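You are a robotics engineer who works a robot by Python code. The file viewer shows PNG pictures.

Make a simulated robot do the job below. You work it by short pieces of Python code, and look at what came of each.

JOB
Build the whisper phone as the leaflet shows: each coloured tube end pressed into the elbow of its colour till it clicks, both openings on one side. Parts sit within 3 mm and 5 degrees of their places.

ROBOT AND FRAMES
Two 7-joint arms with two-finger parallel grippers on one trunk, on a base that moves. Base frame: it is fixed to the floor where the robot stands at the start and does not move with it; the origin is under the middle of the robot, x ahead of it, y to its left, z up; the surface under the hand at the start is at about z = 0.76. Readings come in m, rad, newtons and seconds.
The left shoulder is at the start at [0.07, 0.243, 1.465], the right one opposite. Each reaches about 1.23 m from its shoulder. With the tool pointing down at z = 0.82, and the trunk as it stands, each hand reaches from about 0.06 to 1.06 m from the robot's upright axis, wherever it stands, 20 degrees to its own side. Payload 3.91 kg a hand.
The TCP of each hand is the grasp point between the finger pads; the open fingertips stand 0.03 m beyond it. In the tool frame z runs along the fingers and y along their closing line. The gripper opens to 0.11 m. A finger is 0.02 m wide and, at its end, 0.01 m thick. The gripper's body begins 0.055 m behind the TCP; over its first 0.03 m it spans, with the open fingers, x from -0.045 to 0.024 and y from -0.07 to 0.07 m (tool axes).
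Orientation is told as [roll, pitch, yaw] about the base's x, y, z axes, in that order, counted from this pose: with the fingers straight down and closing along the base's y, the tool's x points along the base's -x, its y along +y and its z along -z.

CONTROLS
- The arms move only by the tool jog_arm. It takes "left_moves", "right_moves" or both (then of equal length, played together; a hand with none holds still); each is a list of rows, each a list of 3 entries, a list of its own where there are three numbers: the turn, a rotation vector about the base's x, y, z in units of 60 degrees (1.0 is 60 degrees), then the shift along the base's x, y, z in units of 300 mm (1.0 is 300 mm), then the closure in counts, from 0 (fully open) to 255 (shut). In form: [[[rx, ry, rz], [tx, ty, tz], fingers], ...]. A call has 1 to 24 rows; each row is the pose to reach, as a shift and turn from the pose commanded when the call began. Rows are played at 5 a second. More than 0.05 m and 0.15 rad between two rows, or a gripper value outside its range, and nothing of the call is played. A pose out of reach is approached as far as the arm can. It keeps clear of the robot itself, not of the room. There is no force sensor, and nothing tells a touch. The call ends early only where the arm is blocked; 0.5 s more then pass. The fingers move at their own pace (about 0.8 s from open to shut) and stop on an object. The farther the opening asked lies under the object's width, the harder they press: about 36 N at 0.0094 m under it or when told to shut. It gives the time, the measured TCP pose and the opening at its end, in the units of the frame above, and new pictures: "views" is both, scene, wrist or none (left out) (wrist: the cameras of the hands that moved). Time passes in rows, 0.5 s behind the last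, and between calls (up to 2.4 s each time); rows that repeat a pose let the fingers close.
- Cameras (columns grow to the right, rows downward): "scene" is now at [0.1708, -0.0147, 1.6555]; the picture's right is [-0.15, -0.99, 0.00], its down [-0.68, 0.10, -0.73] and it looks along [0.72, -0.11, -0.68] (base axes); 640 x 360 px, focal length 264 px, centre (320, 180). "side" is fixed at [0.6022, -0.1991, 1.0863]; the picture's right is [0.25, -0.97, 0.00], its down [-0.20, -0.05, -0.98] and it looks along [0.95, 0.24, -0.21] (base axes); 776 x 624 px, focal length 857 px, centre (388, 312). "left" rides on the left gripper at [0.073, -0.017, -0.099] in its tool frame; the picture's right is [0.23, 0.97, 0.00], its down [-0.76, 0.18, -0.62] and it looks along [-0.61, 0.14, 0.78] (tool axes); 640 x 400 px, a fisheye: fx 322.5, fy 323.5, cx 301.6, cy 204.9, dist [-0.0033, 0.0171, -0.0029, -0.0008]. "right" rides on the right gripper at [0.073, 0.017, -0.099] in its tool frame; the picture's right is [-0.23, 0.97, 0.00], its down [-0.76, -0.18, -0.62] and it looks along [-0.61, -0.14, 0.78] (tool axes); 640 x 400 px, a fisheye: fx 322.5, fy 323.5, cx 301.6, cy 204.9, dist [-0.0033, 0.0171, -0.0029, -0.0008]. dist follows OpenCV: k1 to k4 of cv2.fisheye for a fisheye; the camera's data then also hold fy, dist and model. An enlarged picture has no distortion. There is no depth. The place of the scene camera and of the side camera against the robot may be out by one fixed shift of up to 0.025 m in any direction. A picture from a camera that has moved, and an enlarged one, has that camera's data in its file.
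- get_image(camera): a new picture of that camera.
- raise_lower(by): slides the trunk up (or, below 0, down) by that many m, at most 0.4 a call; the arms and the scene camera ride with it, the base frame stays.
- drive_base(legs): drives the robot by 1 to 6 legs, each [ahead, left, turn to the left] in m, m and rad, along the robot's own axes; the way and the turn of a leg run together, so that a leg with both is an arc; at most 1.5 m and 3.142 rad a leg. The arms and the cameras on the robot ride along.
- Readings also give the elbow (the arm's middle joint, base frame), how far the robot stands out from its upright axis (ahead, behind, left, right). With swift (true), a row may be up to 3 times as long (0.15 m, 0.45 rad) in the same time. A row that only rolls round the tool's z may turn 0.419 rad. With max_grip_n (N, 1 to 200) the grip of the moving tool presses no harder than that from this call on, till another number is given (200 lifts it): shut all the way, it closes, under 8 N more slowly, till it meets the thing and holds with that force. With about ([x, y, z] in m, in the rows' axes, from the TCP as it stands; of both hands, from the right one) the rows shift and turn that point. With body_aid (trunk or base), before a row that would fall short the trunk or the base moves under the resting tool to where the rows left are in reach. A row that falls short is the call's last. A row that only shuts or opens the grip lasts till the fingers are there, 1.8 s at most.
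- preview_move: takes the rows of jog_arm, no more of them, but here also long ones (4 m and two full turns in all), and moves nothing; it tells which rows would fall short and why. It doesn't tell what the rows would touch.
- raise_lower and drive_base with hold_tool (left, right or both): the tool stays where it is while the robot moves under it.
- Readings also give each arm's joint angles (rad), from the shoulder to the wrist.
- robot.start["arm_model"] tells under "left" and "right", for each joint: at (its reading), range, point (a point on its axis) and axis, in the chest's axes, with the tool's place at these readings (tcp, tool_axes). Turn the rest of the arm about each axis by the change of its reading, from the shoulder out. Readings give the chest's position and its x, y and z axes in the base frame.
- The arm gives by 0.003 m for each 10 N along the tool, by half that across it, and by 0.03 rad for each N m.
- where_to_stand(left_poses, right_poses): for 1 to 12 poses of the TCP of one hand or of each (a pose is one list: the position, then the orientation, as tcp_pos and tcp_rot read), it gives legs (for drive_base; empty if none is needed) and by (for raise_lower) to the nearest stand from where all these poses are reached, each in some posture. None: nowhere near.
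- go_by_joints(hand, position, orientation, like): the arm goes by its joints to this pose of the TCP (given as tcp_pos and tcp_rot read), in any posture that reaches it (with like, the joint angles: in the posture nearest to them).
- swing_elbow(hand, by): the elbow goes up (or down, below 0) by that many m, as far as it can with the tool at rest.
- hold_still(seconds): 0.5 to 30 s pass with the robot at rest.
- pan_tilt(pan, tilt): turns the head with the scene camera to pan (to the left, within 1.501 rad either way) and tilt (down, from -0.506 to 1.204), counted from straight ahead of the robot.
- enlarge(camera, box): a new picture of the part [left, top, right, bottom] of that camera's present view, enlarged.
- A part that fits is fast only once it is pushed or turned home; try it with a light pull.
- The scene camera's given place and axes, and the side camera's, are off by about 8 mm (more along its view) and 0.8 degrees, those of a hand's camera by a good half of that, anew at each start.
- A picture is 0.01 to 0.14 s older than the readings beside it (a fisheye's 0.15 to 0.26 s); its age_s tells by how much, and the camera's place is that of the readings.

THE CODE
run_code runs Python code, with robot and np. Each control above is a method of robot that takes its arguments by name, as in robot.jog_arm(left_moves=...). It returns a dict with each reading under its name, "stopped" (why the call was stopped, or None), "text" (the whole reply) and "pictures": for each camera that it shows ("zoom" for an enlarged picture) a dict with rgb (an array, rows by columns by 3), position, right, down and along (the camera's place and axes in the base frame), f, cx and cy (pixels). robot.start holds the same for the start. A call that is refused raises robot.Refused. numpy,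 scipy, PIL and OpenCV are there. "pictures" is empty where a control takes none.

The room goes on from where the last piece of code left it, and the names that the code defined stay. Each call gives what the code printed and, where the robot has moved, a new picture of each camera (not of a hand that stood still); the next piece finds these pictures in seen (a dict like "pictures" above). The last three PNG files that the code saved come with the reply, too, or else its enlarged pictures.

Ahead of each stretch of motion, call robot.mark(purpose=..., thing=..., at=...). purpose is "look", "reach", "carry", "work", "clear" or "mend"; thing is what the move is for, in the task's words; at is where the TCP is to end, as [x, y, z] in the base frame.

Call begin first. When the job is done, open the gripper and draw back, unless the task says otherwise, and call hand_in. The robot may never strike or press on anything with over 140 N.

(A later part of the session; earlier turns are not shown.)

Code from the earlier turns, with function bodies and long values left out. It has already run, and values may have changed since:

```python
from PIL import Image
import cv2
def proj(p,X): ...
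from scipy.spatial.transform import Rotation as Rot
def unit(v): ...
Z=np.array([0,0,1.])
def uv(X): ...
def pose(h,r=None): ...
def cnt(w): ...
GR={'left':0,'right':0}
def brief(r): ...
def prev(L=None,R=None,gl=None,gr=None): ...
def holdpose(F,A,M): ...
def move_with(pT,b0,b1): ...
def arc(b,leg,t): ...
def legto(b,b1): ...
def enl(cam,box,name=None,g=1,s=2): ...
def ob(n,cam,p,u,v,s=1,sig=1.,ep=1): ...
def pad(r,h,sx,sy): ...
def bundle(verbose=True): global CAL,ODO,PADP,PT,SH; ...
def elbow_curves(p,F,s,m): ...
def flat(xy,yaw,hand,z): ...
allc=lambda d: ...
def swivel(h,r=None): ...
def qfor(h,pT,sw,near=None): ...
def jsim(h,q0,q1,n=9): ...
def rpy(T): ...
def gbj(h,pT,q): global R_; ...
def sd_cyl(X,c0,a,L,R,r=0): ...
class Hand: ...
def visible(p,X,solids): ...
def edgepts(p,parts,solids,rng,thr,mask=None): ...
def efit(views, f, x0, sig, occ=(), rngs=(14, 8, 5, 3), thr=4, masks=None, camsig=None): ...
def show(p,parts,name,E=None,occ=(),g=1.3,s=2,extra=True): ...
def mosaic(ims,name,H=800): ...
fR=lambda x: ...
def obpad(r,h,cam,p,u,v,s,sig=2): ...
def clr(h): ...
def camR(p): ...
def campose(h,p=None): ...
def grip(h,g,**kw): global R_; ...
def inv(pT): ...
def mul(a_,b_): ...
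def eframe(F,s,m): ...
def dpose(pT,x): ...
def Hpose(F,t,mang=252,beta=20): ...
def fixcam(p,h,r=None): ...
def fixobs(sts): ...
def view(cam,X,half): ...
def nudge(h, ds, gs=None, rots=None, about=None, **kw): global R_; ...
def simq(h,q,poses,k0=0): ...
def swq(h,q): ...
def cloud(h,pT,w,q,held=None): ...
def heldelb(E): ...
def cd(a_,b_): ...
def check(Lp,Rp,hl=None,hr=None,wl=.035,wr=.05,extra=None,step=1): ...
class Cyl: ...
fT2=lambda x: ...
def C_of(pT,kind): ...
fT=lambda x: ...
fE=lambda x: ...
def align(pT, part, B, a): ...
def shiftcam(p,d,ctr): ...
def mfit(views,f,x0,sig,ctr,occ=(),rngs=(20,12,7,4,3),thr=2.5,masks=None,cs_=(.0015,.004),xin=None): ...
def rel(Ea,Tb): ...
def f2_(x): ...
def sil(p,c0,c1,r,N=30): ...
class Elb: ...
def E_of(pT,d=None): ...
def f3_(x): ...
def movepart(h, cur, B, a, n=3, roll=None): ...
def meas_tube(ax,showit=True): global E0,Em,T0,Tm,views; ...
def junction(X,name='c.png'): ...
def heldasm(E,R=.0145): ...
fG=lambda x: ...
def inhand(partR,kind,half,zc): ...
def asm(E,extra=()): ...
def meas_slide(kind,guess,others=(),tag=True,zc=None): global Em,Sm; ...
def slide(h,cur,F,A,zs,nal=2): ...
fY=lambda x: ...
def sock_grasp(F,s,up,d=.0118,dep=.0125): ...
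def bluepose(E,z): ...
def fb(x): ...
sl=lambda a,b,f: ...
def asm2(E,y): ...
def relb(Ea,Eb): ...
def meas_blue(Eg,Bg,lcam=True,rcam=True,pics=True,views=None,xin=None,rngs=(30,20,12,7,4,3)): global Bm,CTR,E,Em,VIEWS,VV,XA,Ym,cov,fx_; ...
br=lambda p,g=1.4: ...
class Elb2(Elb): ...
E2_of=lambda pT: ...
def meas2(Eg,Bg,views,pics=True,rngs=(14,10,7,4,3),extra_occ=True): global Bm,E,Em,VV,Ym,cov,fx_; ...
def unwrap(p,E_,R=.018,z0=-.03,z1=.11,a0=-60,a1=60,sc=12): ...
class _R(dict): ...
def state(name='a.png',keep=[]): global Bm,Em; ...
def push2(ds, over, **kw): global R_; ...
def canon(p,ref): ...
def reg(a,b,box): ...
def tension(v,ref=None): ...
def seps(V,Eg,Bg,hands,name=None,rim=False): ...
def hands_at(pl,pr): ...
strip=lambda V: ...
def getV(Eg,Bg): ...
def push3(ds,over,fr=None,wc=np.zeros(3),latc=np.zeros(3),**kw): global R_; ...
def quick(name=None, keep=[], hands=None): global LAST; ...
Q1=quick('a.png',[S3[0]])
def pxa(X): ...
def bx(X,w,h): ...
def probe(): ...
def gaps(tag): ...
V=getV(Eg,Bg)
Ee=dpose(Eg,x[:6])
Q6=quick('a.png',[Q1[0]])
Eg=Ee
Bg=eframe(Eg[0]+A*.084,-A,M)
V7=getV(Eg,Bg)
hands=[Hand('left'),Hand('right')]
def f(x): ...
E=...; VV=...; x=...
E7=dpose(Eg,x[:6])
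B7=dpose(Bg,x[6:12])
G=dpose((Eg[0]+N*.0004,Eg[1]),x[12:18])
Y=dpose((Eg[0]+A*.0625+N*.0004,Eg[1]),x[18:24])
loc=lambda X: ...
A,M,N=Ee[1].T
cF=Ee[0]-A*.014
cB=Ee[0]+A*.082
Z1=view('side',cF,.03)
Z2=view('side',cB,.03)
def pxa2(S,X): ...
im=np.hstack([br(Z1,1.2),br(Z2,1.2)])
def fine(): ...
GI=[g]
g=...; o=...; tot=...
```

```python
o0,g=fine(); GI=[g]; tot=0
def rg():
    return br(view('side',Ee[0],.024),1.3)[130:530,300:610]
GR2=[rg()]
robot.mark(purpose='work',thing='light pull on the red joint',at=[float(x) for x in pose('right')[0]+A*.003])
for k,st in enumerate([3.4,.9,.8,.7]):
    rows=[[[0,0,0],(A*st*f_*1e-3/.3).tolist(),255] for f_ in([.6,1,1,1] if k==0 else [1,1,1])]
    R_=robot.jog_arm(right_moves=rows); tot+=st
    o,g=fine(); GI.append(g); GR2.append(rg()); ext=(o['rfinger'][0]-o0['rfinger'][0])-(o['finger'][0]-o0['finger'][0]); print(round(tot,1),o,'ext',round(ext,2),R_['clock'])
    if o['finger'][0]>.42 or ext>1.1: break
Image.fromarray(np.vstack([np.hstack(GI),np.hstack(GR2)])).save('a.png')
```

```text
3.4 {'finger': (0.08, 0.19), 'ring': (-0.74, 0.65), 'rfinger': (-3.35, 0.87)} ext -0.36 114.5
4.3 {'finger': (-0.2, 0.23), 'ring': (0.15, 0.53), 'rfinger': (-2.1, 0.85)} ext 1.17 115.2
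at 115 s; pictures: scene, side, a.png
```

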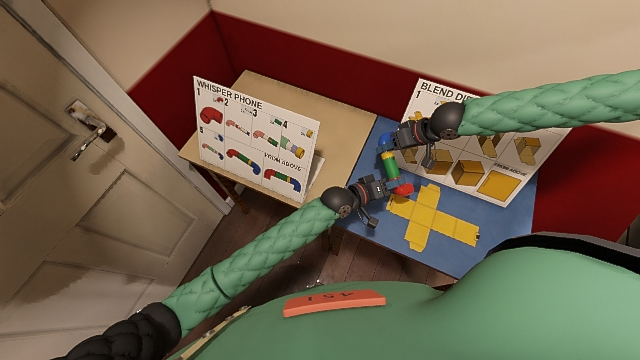

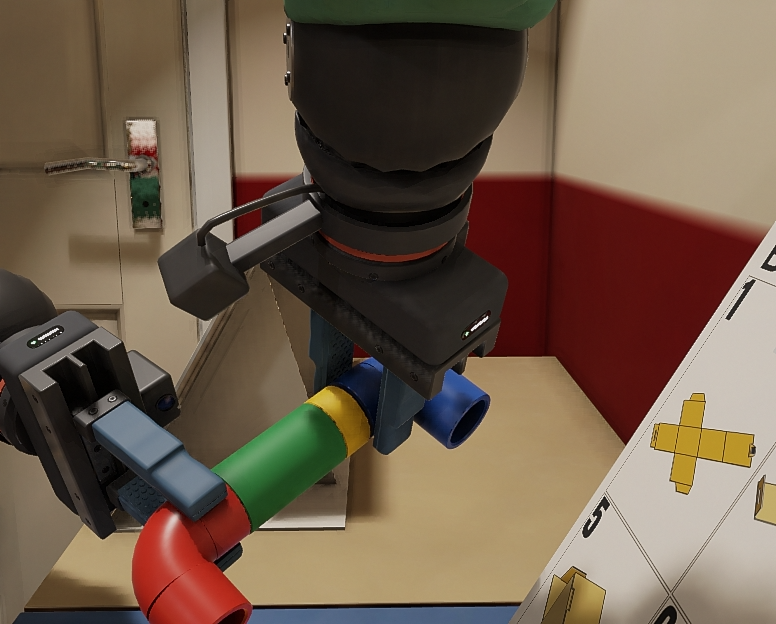

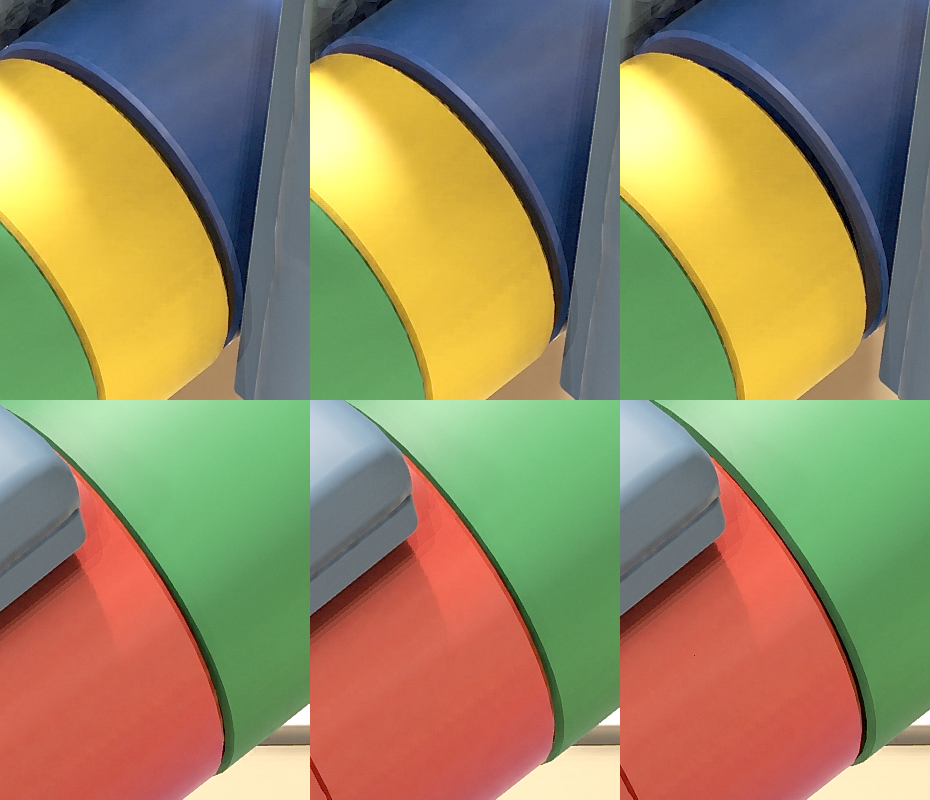

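```python
o0,g=fine(); GI=[g]; GR2=[rg()]; tot=0
robot.mark(purpose='work',thing='red tube end pressed home till it clicks',at=[float(x) for x in pose('right')[0]-A*.003])
for k,st in enumerate([1.9,3.9]):
    rows=[[[0,0,0],(-A*st*f_*1e-3/.3).tolist(),255] for f_ in([1,1,1] if k==0 else [.4,.75,1,1,1])]
    R_=robot.jog_arm(right_moves=rows); tot+=st
    o,g=fine(); GI.append(g); GR2.append(rg()); print(round(tot,1),o,'rfinger-finger',round(o['rfinger'][0]-o['finger'][0],2),R_['clock'])
Image.fromarray(np.vstack([np.hstack(GI),np.hstack(GR2)])).save('a.png')
Q8=quick('b.png',[Q1[0]])
print('red in left',mul(inv(pose('left')),Q8[2][0])); print('blue in right',mul(inv(pose('right')),Q8[2][1]))
```

```text
1.9 {'finger': (-1.05, 0.2), 'ring': (-1.06, 0.54), 'rfinger': (-3.08, 0.71)} rfinger-finger -2.03 115.9
5.8 {'finger': (-2.19, 0.21), 'ring': (-2.97, 0.82), 'rfinger': (-5.34, 0.88)} rfinger-finger -3.15 117.0
n [546, 375, 399, 228, 161, 195] med px [0.24, 0.38, 0.35, 0.21, 0.35, 0.41]
cams [[-1.4, -0.1, 0.2, 0.5, -0.0, -0.2], [-0.8, 0.0, 0.1, 0.2, -0.2, 0.3], [0.6, -1.5, 1.0, -0.8, -0.7, 1.2], [0.8, -0.5, 0.3, 0.8, 0.4, -1.2], [1.1, 0.2, 0.1, -1.1, 1.2, -0.2], [-1.4, -0.1, 0.3, 0.8, -0.4, -0.2]]
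depth mm 20.18  lateral (m,n) mm [-0.21 -0.29]  turn deg (roll,about m,about n) [ 0.04 -0.5  -0.95]
green in red frame [-0.4155  0.1611  0.4223] [-0.2483  0.4563] sd deg [0.3451 0.2816 0.3312 0.2394 0.7886 0.5731]
lfinger [-11.38   6.29] along -3.90; red [-12.34   7.8 ] along -4.40; blue [-10.14   1.39] along -2.73; rfinger [-14.76   4.46] along -4.41
red in left (array([-0.0142,  0.0005,  0.0184]), array([[-0.9994,  0.0344,  0.0048],
       [ 0.0122,  0.2181,  0.9759],
       [ 0.0325,  0.9753, -0.2184]]))
blue in right (array([ 0.0089, -0.0004,  0.0167]), array([[ 0.9998, -0.0086, -0.0181],
       [-0.0091, -0.9996, -0.0272],
       [-0.0178,  0.0273, -0.9995]]))
at 117 s; pictures: scene, side, a.png, b.png
```

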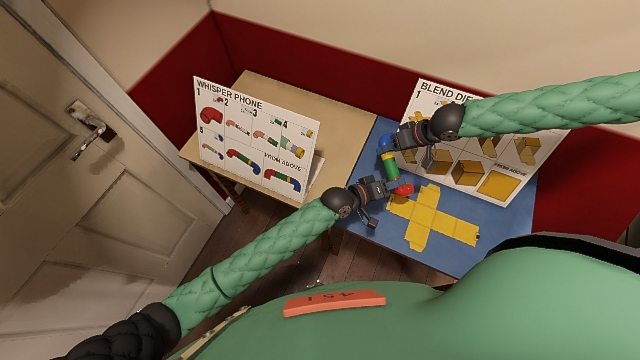

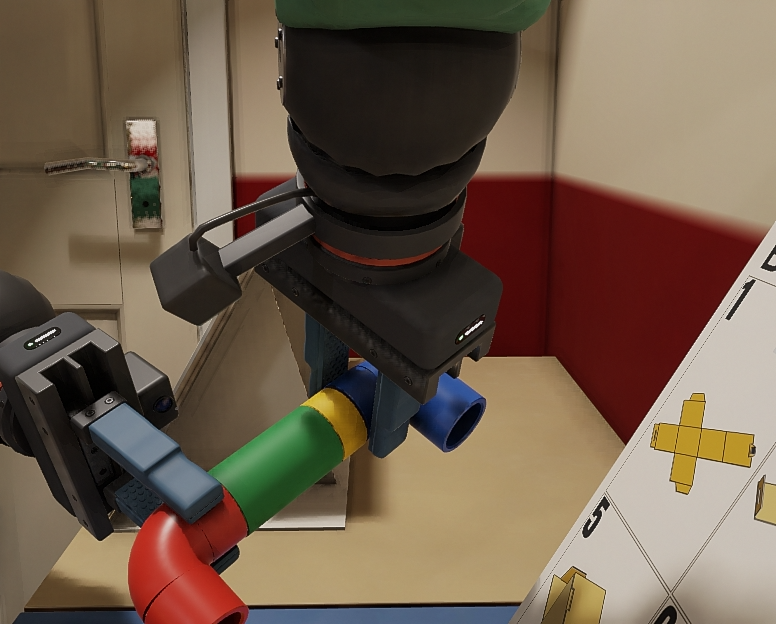

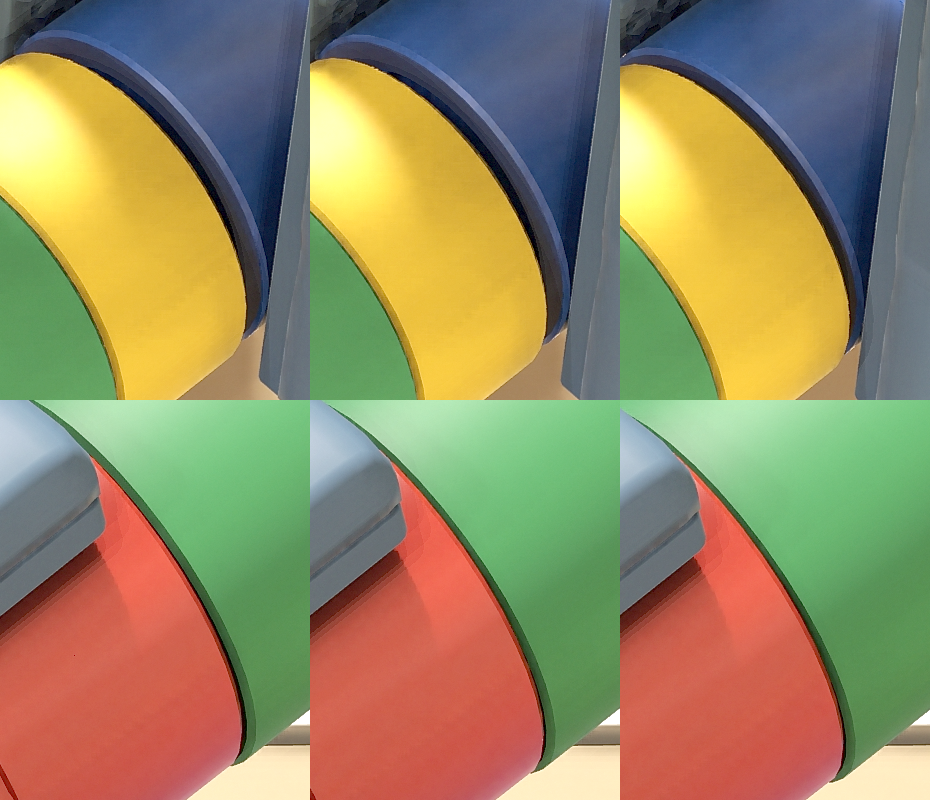

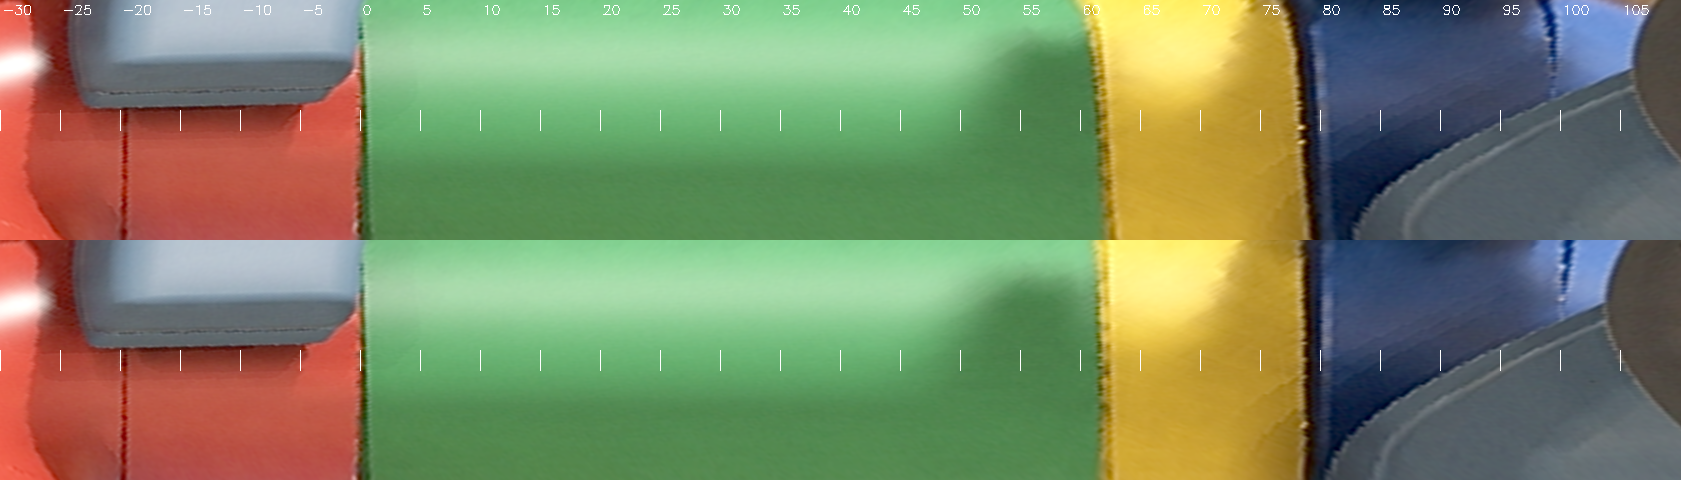

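```python
blueR=mul(inv(pose('right')),Q8[2][1]); redR=mul(inv(pose('right')),Q8[2][0])
robot.mark(purpose='clear',thing='red elbow',at=[float(x) for x in pose('left')[0]])
rr=[[[0,0,0],(A*d/.3).tolist(),255] for d in(.0015,.0026,.0026,.0026)]; rl=[[[0,0,0],[0,0,0],g] for g in(255,255,255,cnt(.056))]
R_=robot.jog_arm(left_moves=rl,right_moves=rr); GR['left']=cnt(.056); brief(R_)
o,g=fine(); print(o); Image.fromarray(np.vstack([np.hstack(GI+[g]),np.hstack(GR2+[rg()])])).save('a.png')
Eg=mul(pose('right'),redR); Bg=mul(pose('right'),blueR); V9=getV(Eg,Bg); o9=seps(V9,Eg,Bg,[Hand('left'),Hand('right')],'b.png')
print('red in right',mul(inv(pose('right')),o9[0]),redR); print('blue in right',mul(inv(pose('right')),o9[1]))
```

```text
t 118.3 stopped None
left uvz [ 0.9174 -0.2544  0.8967] rot [-1.284, -0.37, -0.556] w 0.0559 q [0.248, 0.22, -1.239, 1.78, 0.778, -0.384, 0.693] elb [1.2733 0.33   0.9488]
right uvz [ 0.9618 -0.3392  0.9401] rot [0.491, -0.36, -0.583] w 0.0347 q [1.079, 1.381, -1.885, 2.173, 0.96, -0.405, 0.901] elb [ 0.4459 -0.3784  1.3888]
{'finger': (2.84, -7.45), 'ring': (-7.03, -0.6), 'rfinger': (-6.03, 1.24)}
n [334, 247, 234, 143, 89, 93] med px [0.32, 0.38, 0.4, 0.23, 0.16, 0.26]
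cams [[-0.8, -0.4, 0.4, -0.5, -0.2, -0.3], [-0.7, -0.4, 0.4, 0.0, -0.4, 0.4], [2.2, -2.2, 2.0, 0.2, 0.7, 0.8], [-1.6, 1.2, -1.0, 0.7, 0.3, -1.1], [0.8, 2.1, -0.1, 0.0, -0.0, -0.2], [-0.8, -0.9, 0.8, -0.1, -0.3, 0.4]]
depth mm 21.97  lateral (m,n) mm [-0.75  0.09]  turn deg (roll,about m,about n) [ 0.36 -1.56 -1.07]
green in red frame [-3.0708 -0.0393  0.0229] [-0.4721  0.6856] sd deg [0.6131 0.3554 0.5742 0.2443 0.7392 0.5121]
red in right (array([ 0.0873, -0.0003,  0.0171]), array([[-0.9999,  0.0104, -0.0013],
       [-0.0104, -0.9998,  0.0189],
       [-0.0011,  0.0189,  0.9998]])) (array([0.0897, 0.    , 0.0162]), array([[-0.9999,  0.008 ,  0.0093],
       [-0.0078, -0.9996,  0.0264],
       [ 0.0095,  0.0263,  0.9996]]))
blue in right (array([ 0.0082, -0.0004,  0.0171]), array([[ 0.9996, -0.0083, -0.026 ],
       [-0.009 , -0.9996, -0.0252],
       [-0.0257,  0.0254, -0.9993]]))
at 118 s; pictures: scene, left, side, a.png, b.png
```

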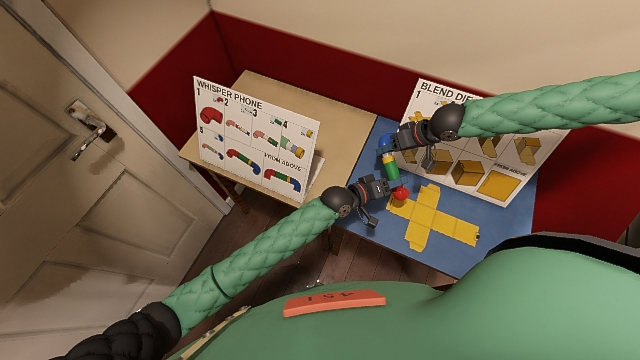

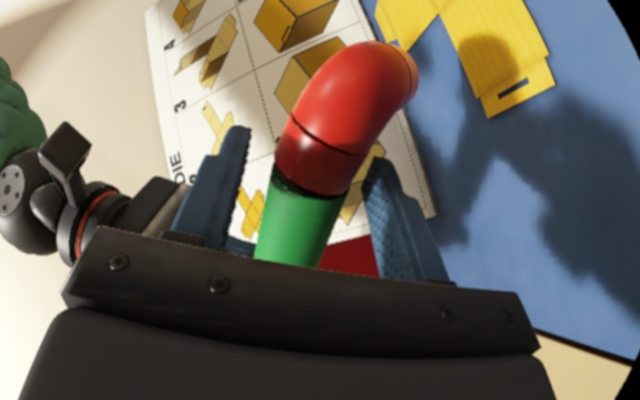

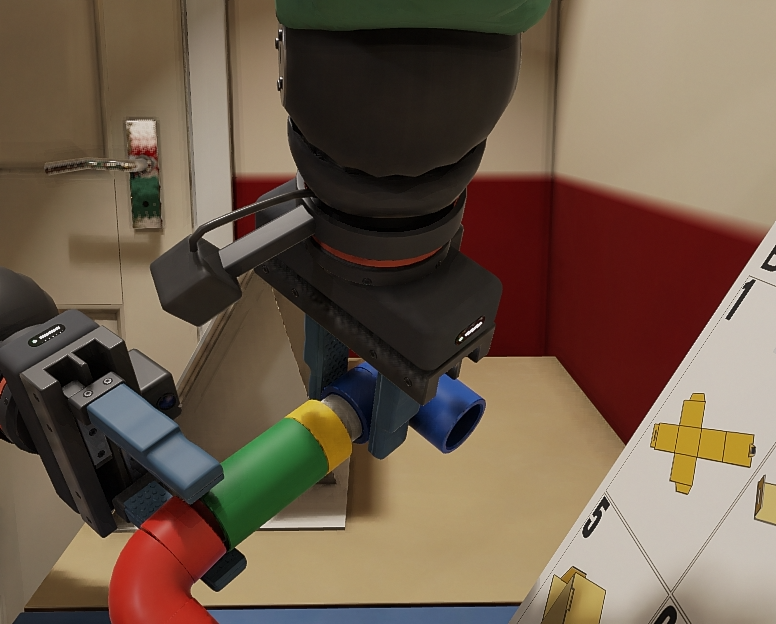

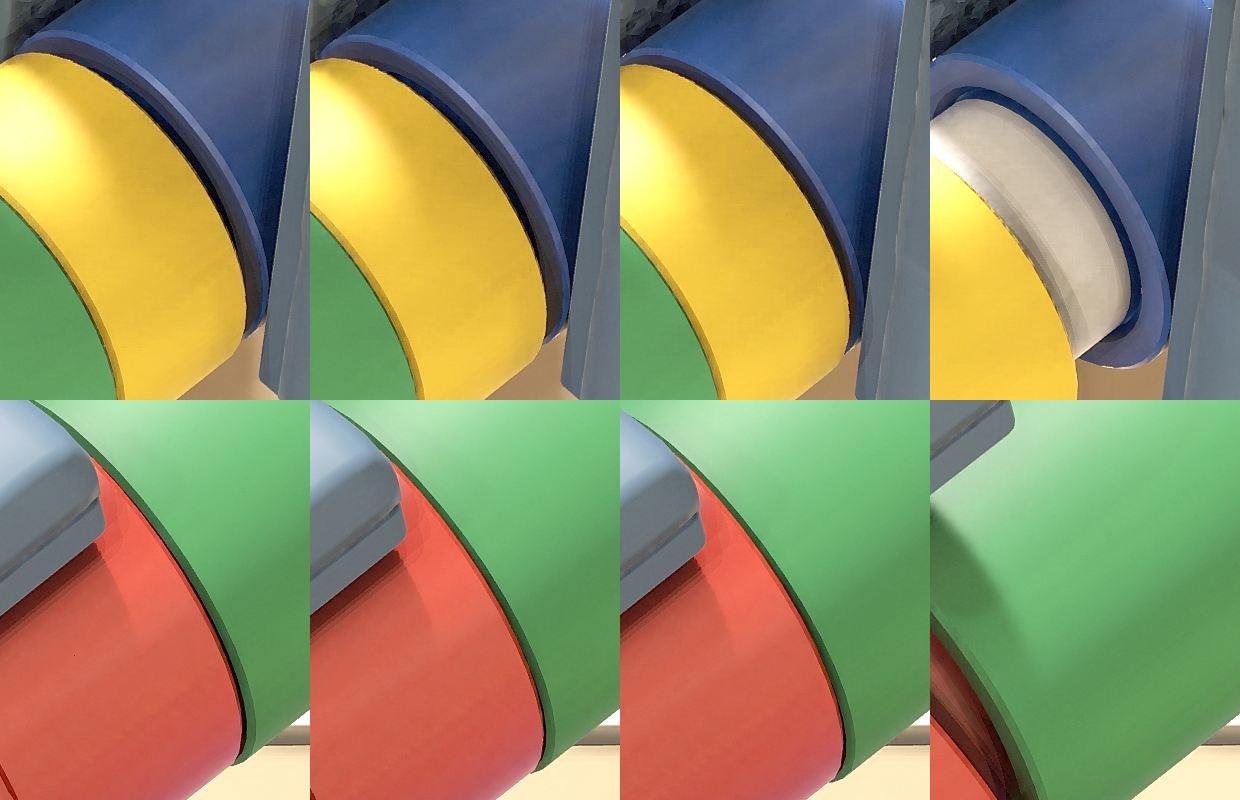

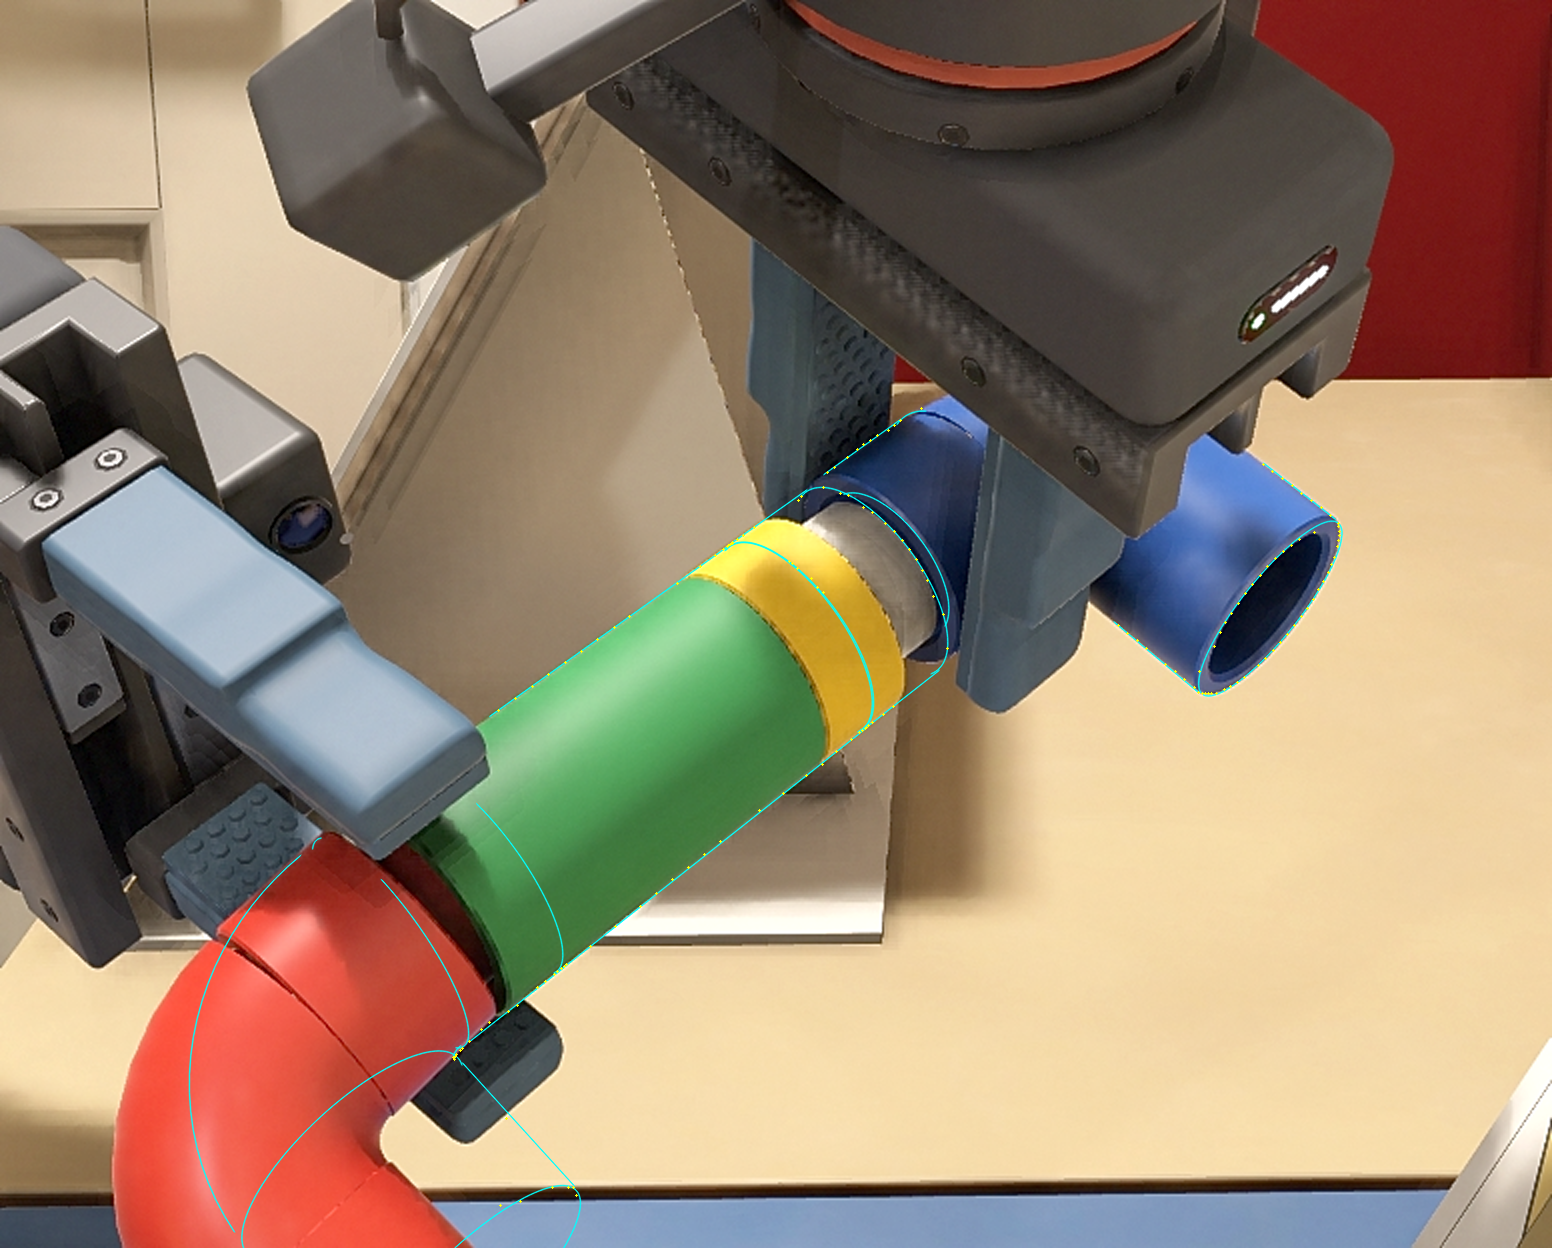

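```python
r=robot.get_image(camera='side'); print(r['text'],r['pictures']['side'].get('age_s'))
X=Q8[2][0][0]-A*.025
a_=view('side',X,.07); b_=view('scene',X,.08); c_=robot.get_image(camera='left')['pictures']['left']
Image.fromarray(br(a_,1.2)).save('a.png'); Image.fromarray(cv2.resize(br(b_,1.2),None,fx=2,fy=2,interpolation=cv2.INTER_CUBIC)).save('b.png'); Image.fromarray(cv2.resize(c_['rgb'],None,fx=2,fy=2,interpolation=cv2.INTER_CUBIC)).save('c.png')
```

```text
taken 0.104
at 118 s; pictures: a.png, b.png, c.png
```

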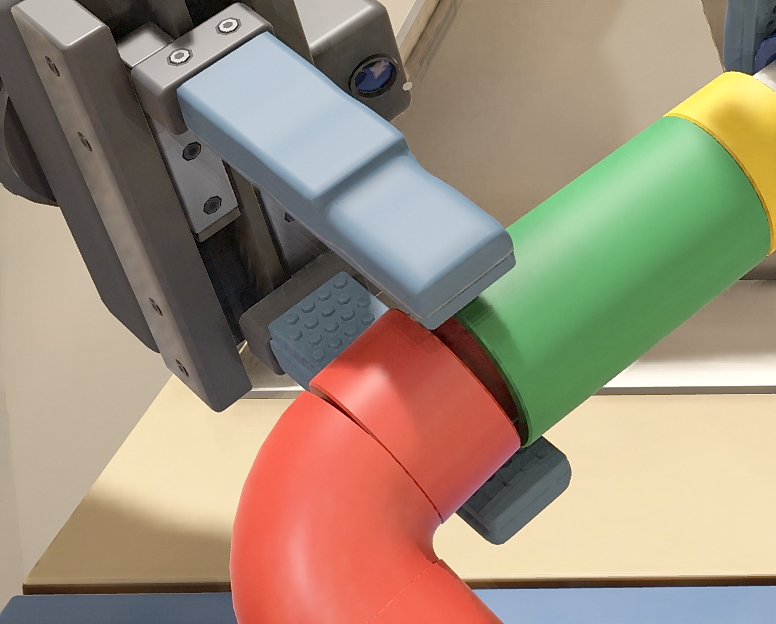

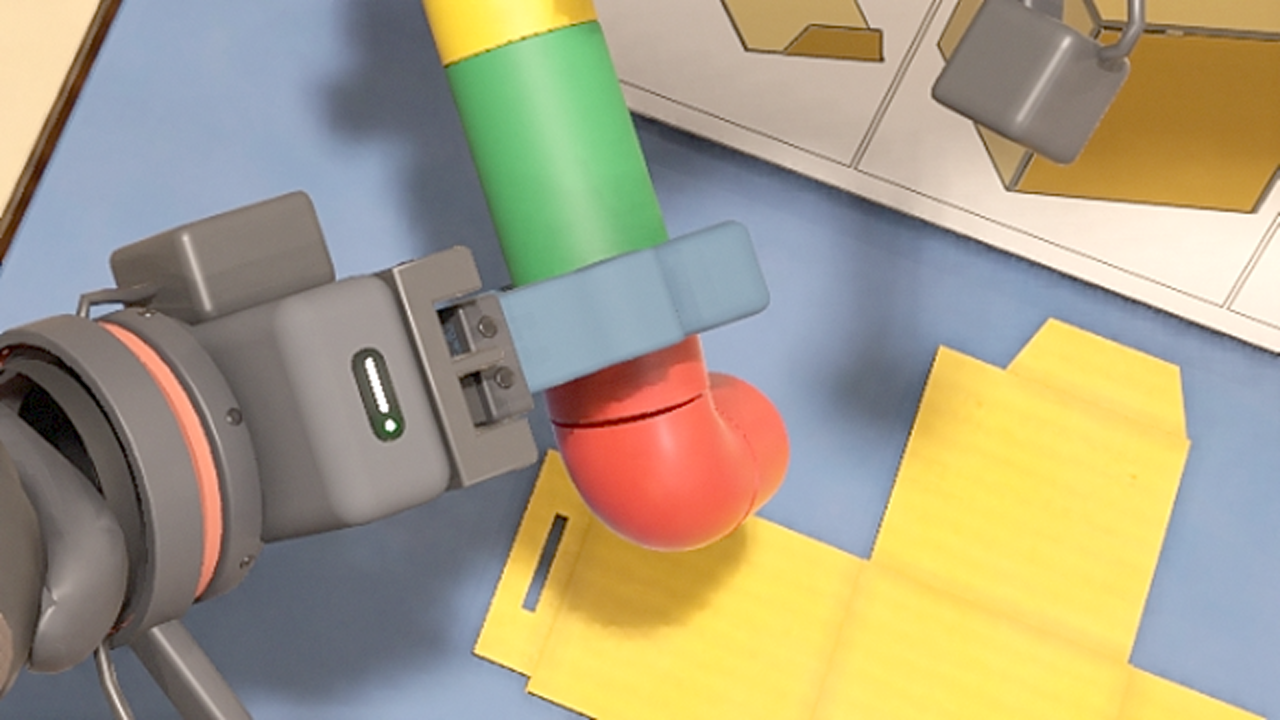

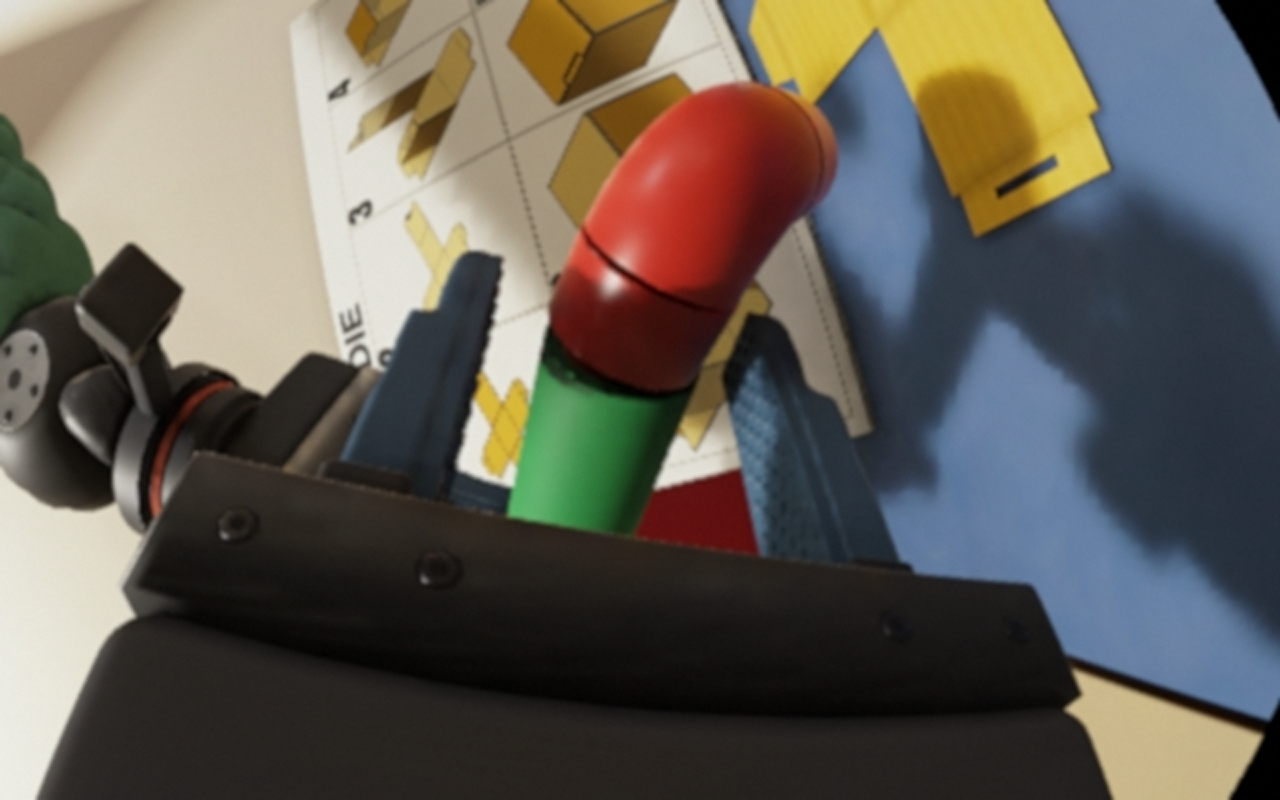

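```python
E8=Q8[2][0]; A,M,N=E8[1].T; X=E8[0]-A*.02
base=None
for k in range(6):
    v=view('side',X,.03); age=v['raw'].get('age_s')
    if base is None: base=v
    print(age,reg(base['rgb'],canon(v,base),(230,330,520,560)),reg(base['rgb'],canon(v,base),(520,150,760,420)))
hands=[Hand('left'),Hand('right')]
Vh=[view('side',X-A*.01,.07),view('scene',X-A*.01,.08),view('left',X-A*.02,.065),view('side',E8[0]+A*.04,.115),view('right',Q8[2][1][0]-A*.02,.06)]
def guess(roll,tilt,back):
    Rr=Rot.from_rotvec(A*np.radians(roll)).as_matrix(); T=Rr@E8[1]; dn=unit(-Z-A*(-Z@A)); Rt=Rot.from_rotvec(np.cross(dn,A)*np.radians(tilt)).as_matrix(); return E8[0]-A*back,Rt@T
Eg=guess(35,10,.016)
mosaic([show(Vh[i],[E_of(Eg)],None,occ=hands,s=1) for i in(0,2)],'a.png',800); show(Vh[1],[E_of(Eg)],'b.png',occ=hands,s=2)
```

```text
0.104 (np.float64(-0.01), np.float64(-0.08), 1.0) (np.float64(-0.11), np.float64(-0.1), 1.0)
0.104 (np.float64(-0.01), np.float64(-0.08), 1.0) (np.float64(-0.11), np.float64(-0.1), 1.0)
0.104 (np.float64(-0.01), np.float64(-0.08), 1.0) (np.float64(-0.11), np.float64(-0.1), 1.0)
0.104 (np.float64(-0.01), np.float64(-0.08), 1.0) (np.float64(-0.11), np.float64(-0.1), 1.0)
0.104 (np.float64(-0.01), np.float64(-0.08), 1.0) (np.float64(-0.11), np.float64(-0.1), 1.0)
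0.104 (np.float64(-0.01), np.float64(-0.08), 1.0) (np.float64(-0.11), np.float64(-0.1), 1.0)
at 118 s; pictures: a.png, b.png
```

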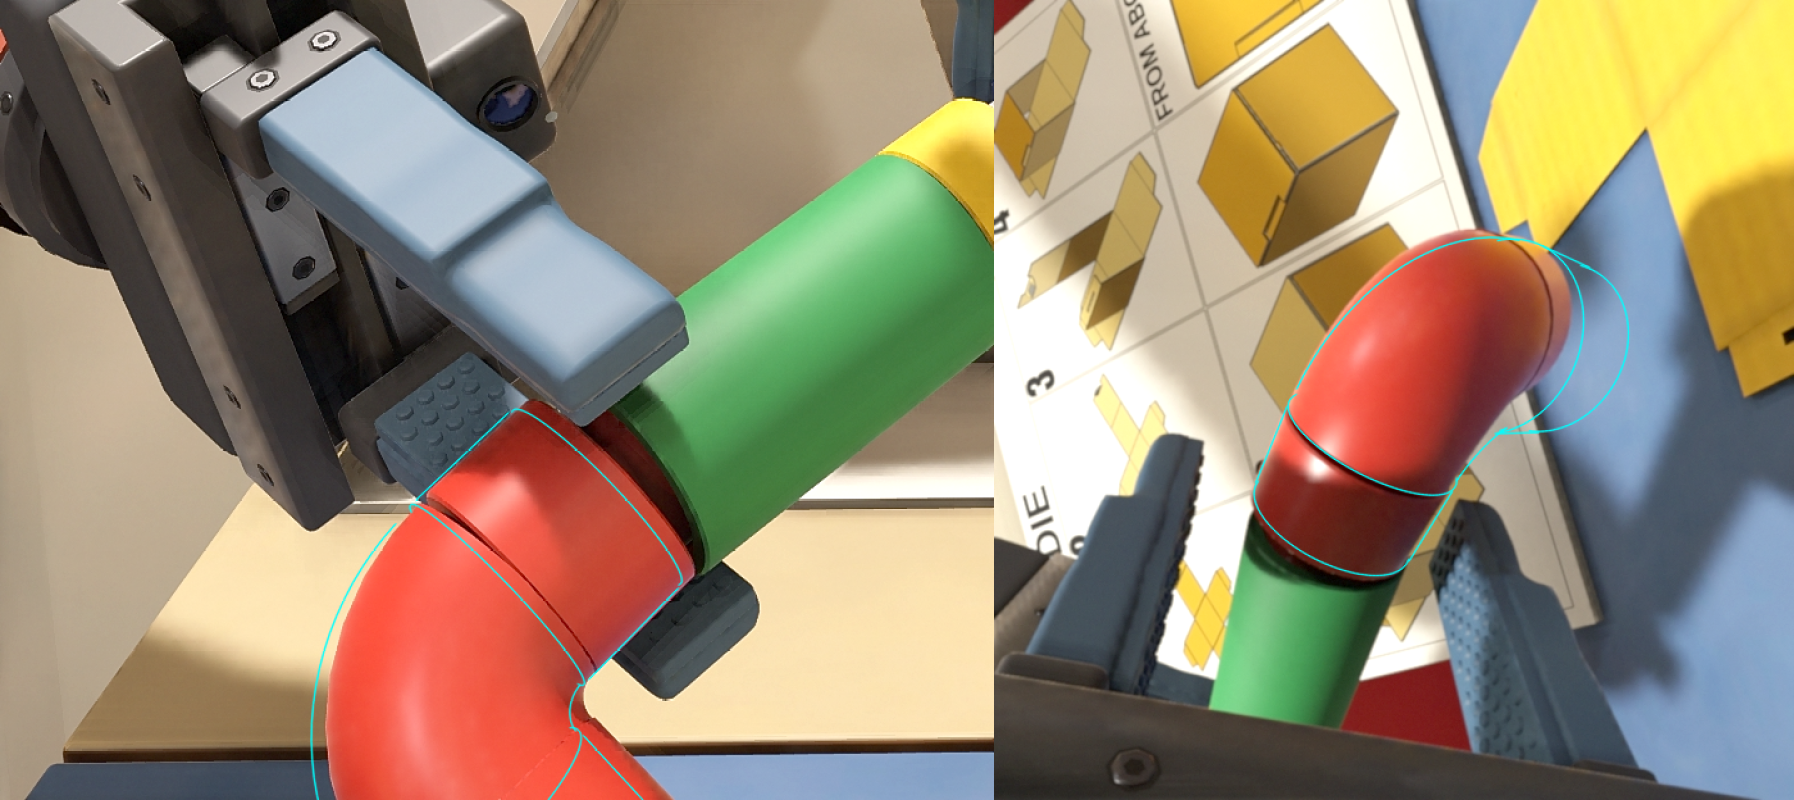

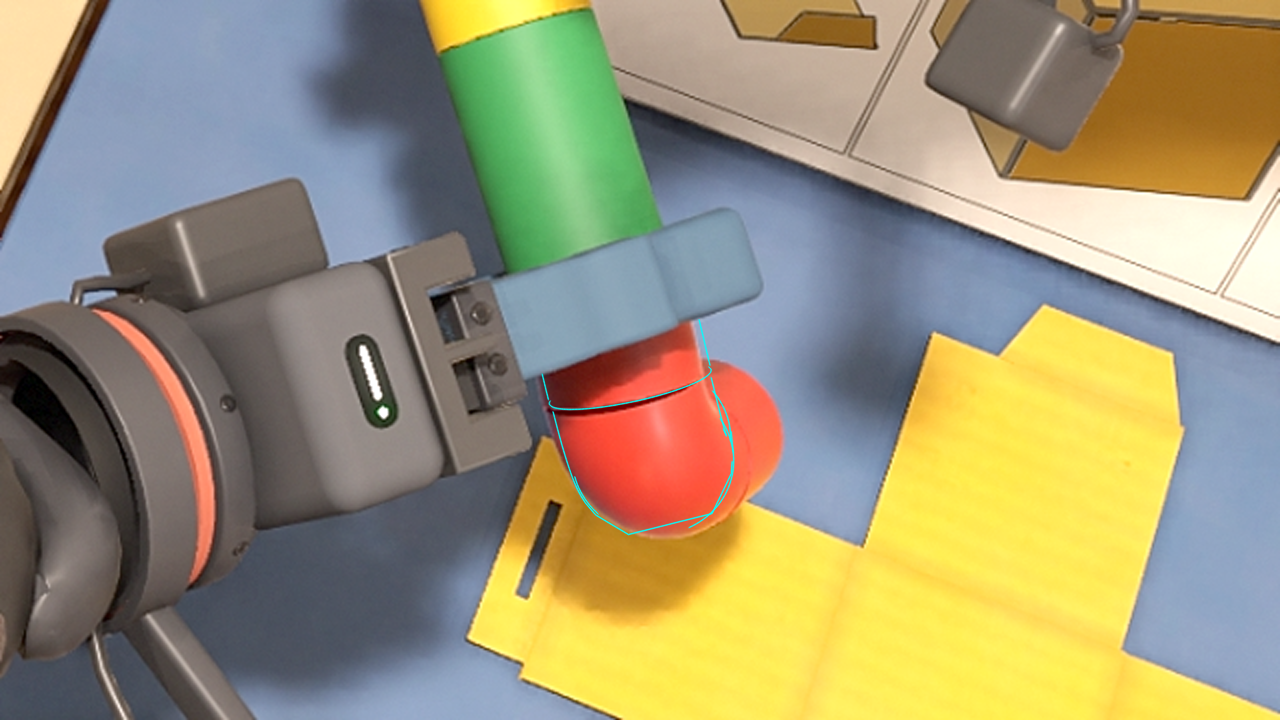

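```python
Eg=guess(16,10,.0155); Bg=Q8[2][1]; G0=(E8[0]-A*.0115+N*.0005,E8[1])
def f(x):
    G=dpose(G0,x[6:12]); return [E_of(dpose(Eg,x[:6])),Cyl(G[0],G[1][:,0],'green'),Cyl(G[0]+G[1][:,0]*.0625,G[1][:,0],'yellow'),E_of(dpose(Bg,x[12:18]))]
x,VV,E,cov,XA=mfit(Vh,f,np.zeros(18),[.003]*3+[.1]*3+[.003]*3+[.02]*3+[.002]*3+[.02]*3,X,hands,cs_=(.0015,.003),rngs=(30,20,14,10,7,4,3))
Eh=dpose(Eg,x[:6]); G=dpose(G0,x[6:12]); Bh=dpose(Bg,x[12:18])
print('red in old frame',E8[1].T@(Eh[0]-E8[0])*1e3,np.degrees(E8[1].T@Rot.from_matrix(Eh[1]@E8[1].T).as_rotvec()))
print('green',E8[1].T@(G[0]-E8[0])*1e3,np.degrees(E8[1].T@G[1][:,0]),'blue',E8[1].T@(Bh[0]-E8[0])*1e3)
print('red in left',mul(inv(pose('left')),Eh))
mosaic([show(VV[i],f(x),None,E[i],hands,s=1) for i in(0,2)],'a.png',800); show(VV[1],f(x),'b.png',E[1],hands,s=2); show(VV[3],f(x),'c.png',E[3],hands,s=2)
print([v['raw'].get('age_s') for v in Vh])
```

```text
n [297, 236, 257, 599, 269] med px [0.32, 0.22, 0.37, 0.31, 0.31]
cams [[-1.5, -0.0, 0.2, 0.5, -0.1, -1.1], [0.5, -1.5, 0.6, -0.5, -0.3, 1.1], [0.8, 1.3, -0.2, -0.3, 0.3, 0.2], [-1.0, 0.2, -0.0, 0.3, 0.1, 0.1], [0.7, -0.2, -0.0, 0.1, -0.3, -0.5]]
red in old frame [-13.9621   0.1388   0.2656] [17.9922  7.8252 -4.8246]
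green [-11.5371   0.3564   1.0922] [57.2936 -0.4277  0.2626] blue [80.2778 -0.5031  0.7776]
red in left (array([0.0023, 0.001 , 0.0178]), array([[-0.9894, -0.0683, -0.1282],
       [-0.1452,  0.5019,  0.8527],
       [ 0.0061,  0.8622, -0.5065]]))
[0.104, 0.084, 0.218, 0.104, 0.25]
at 118 s; pictures: a.png, b.png, c.png
```

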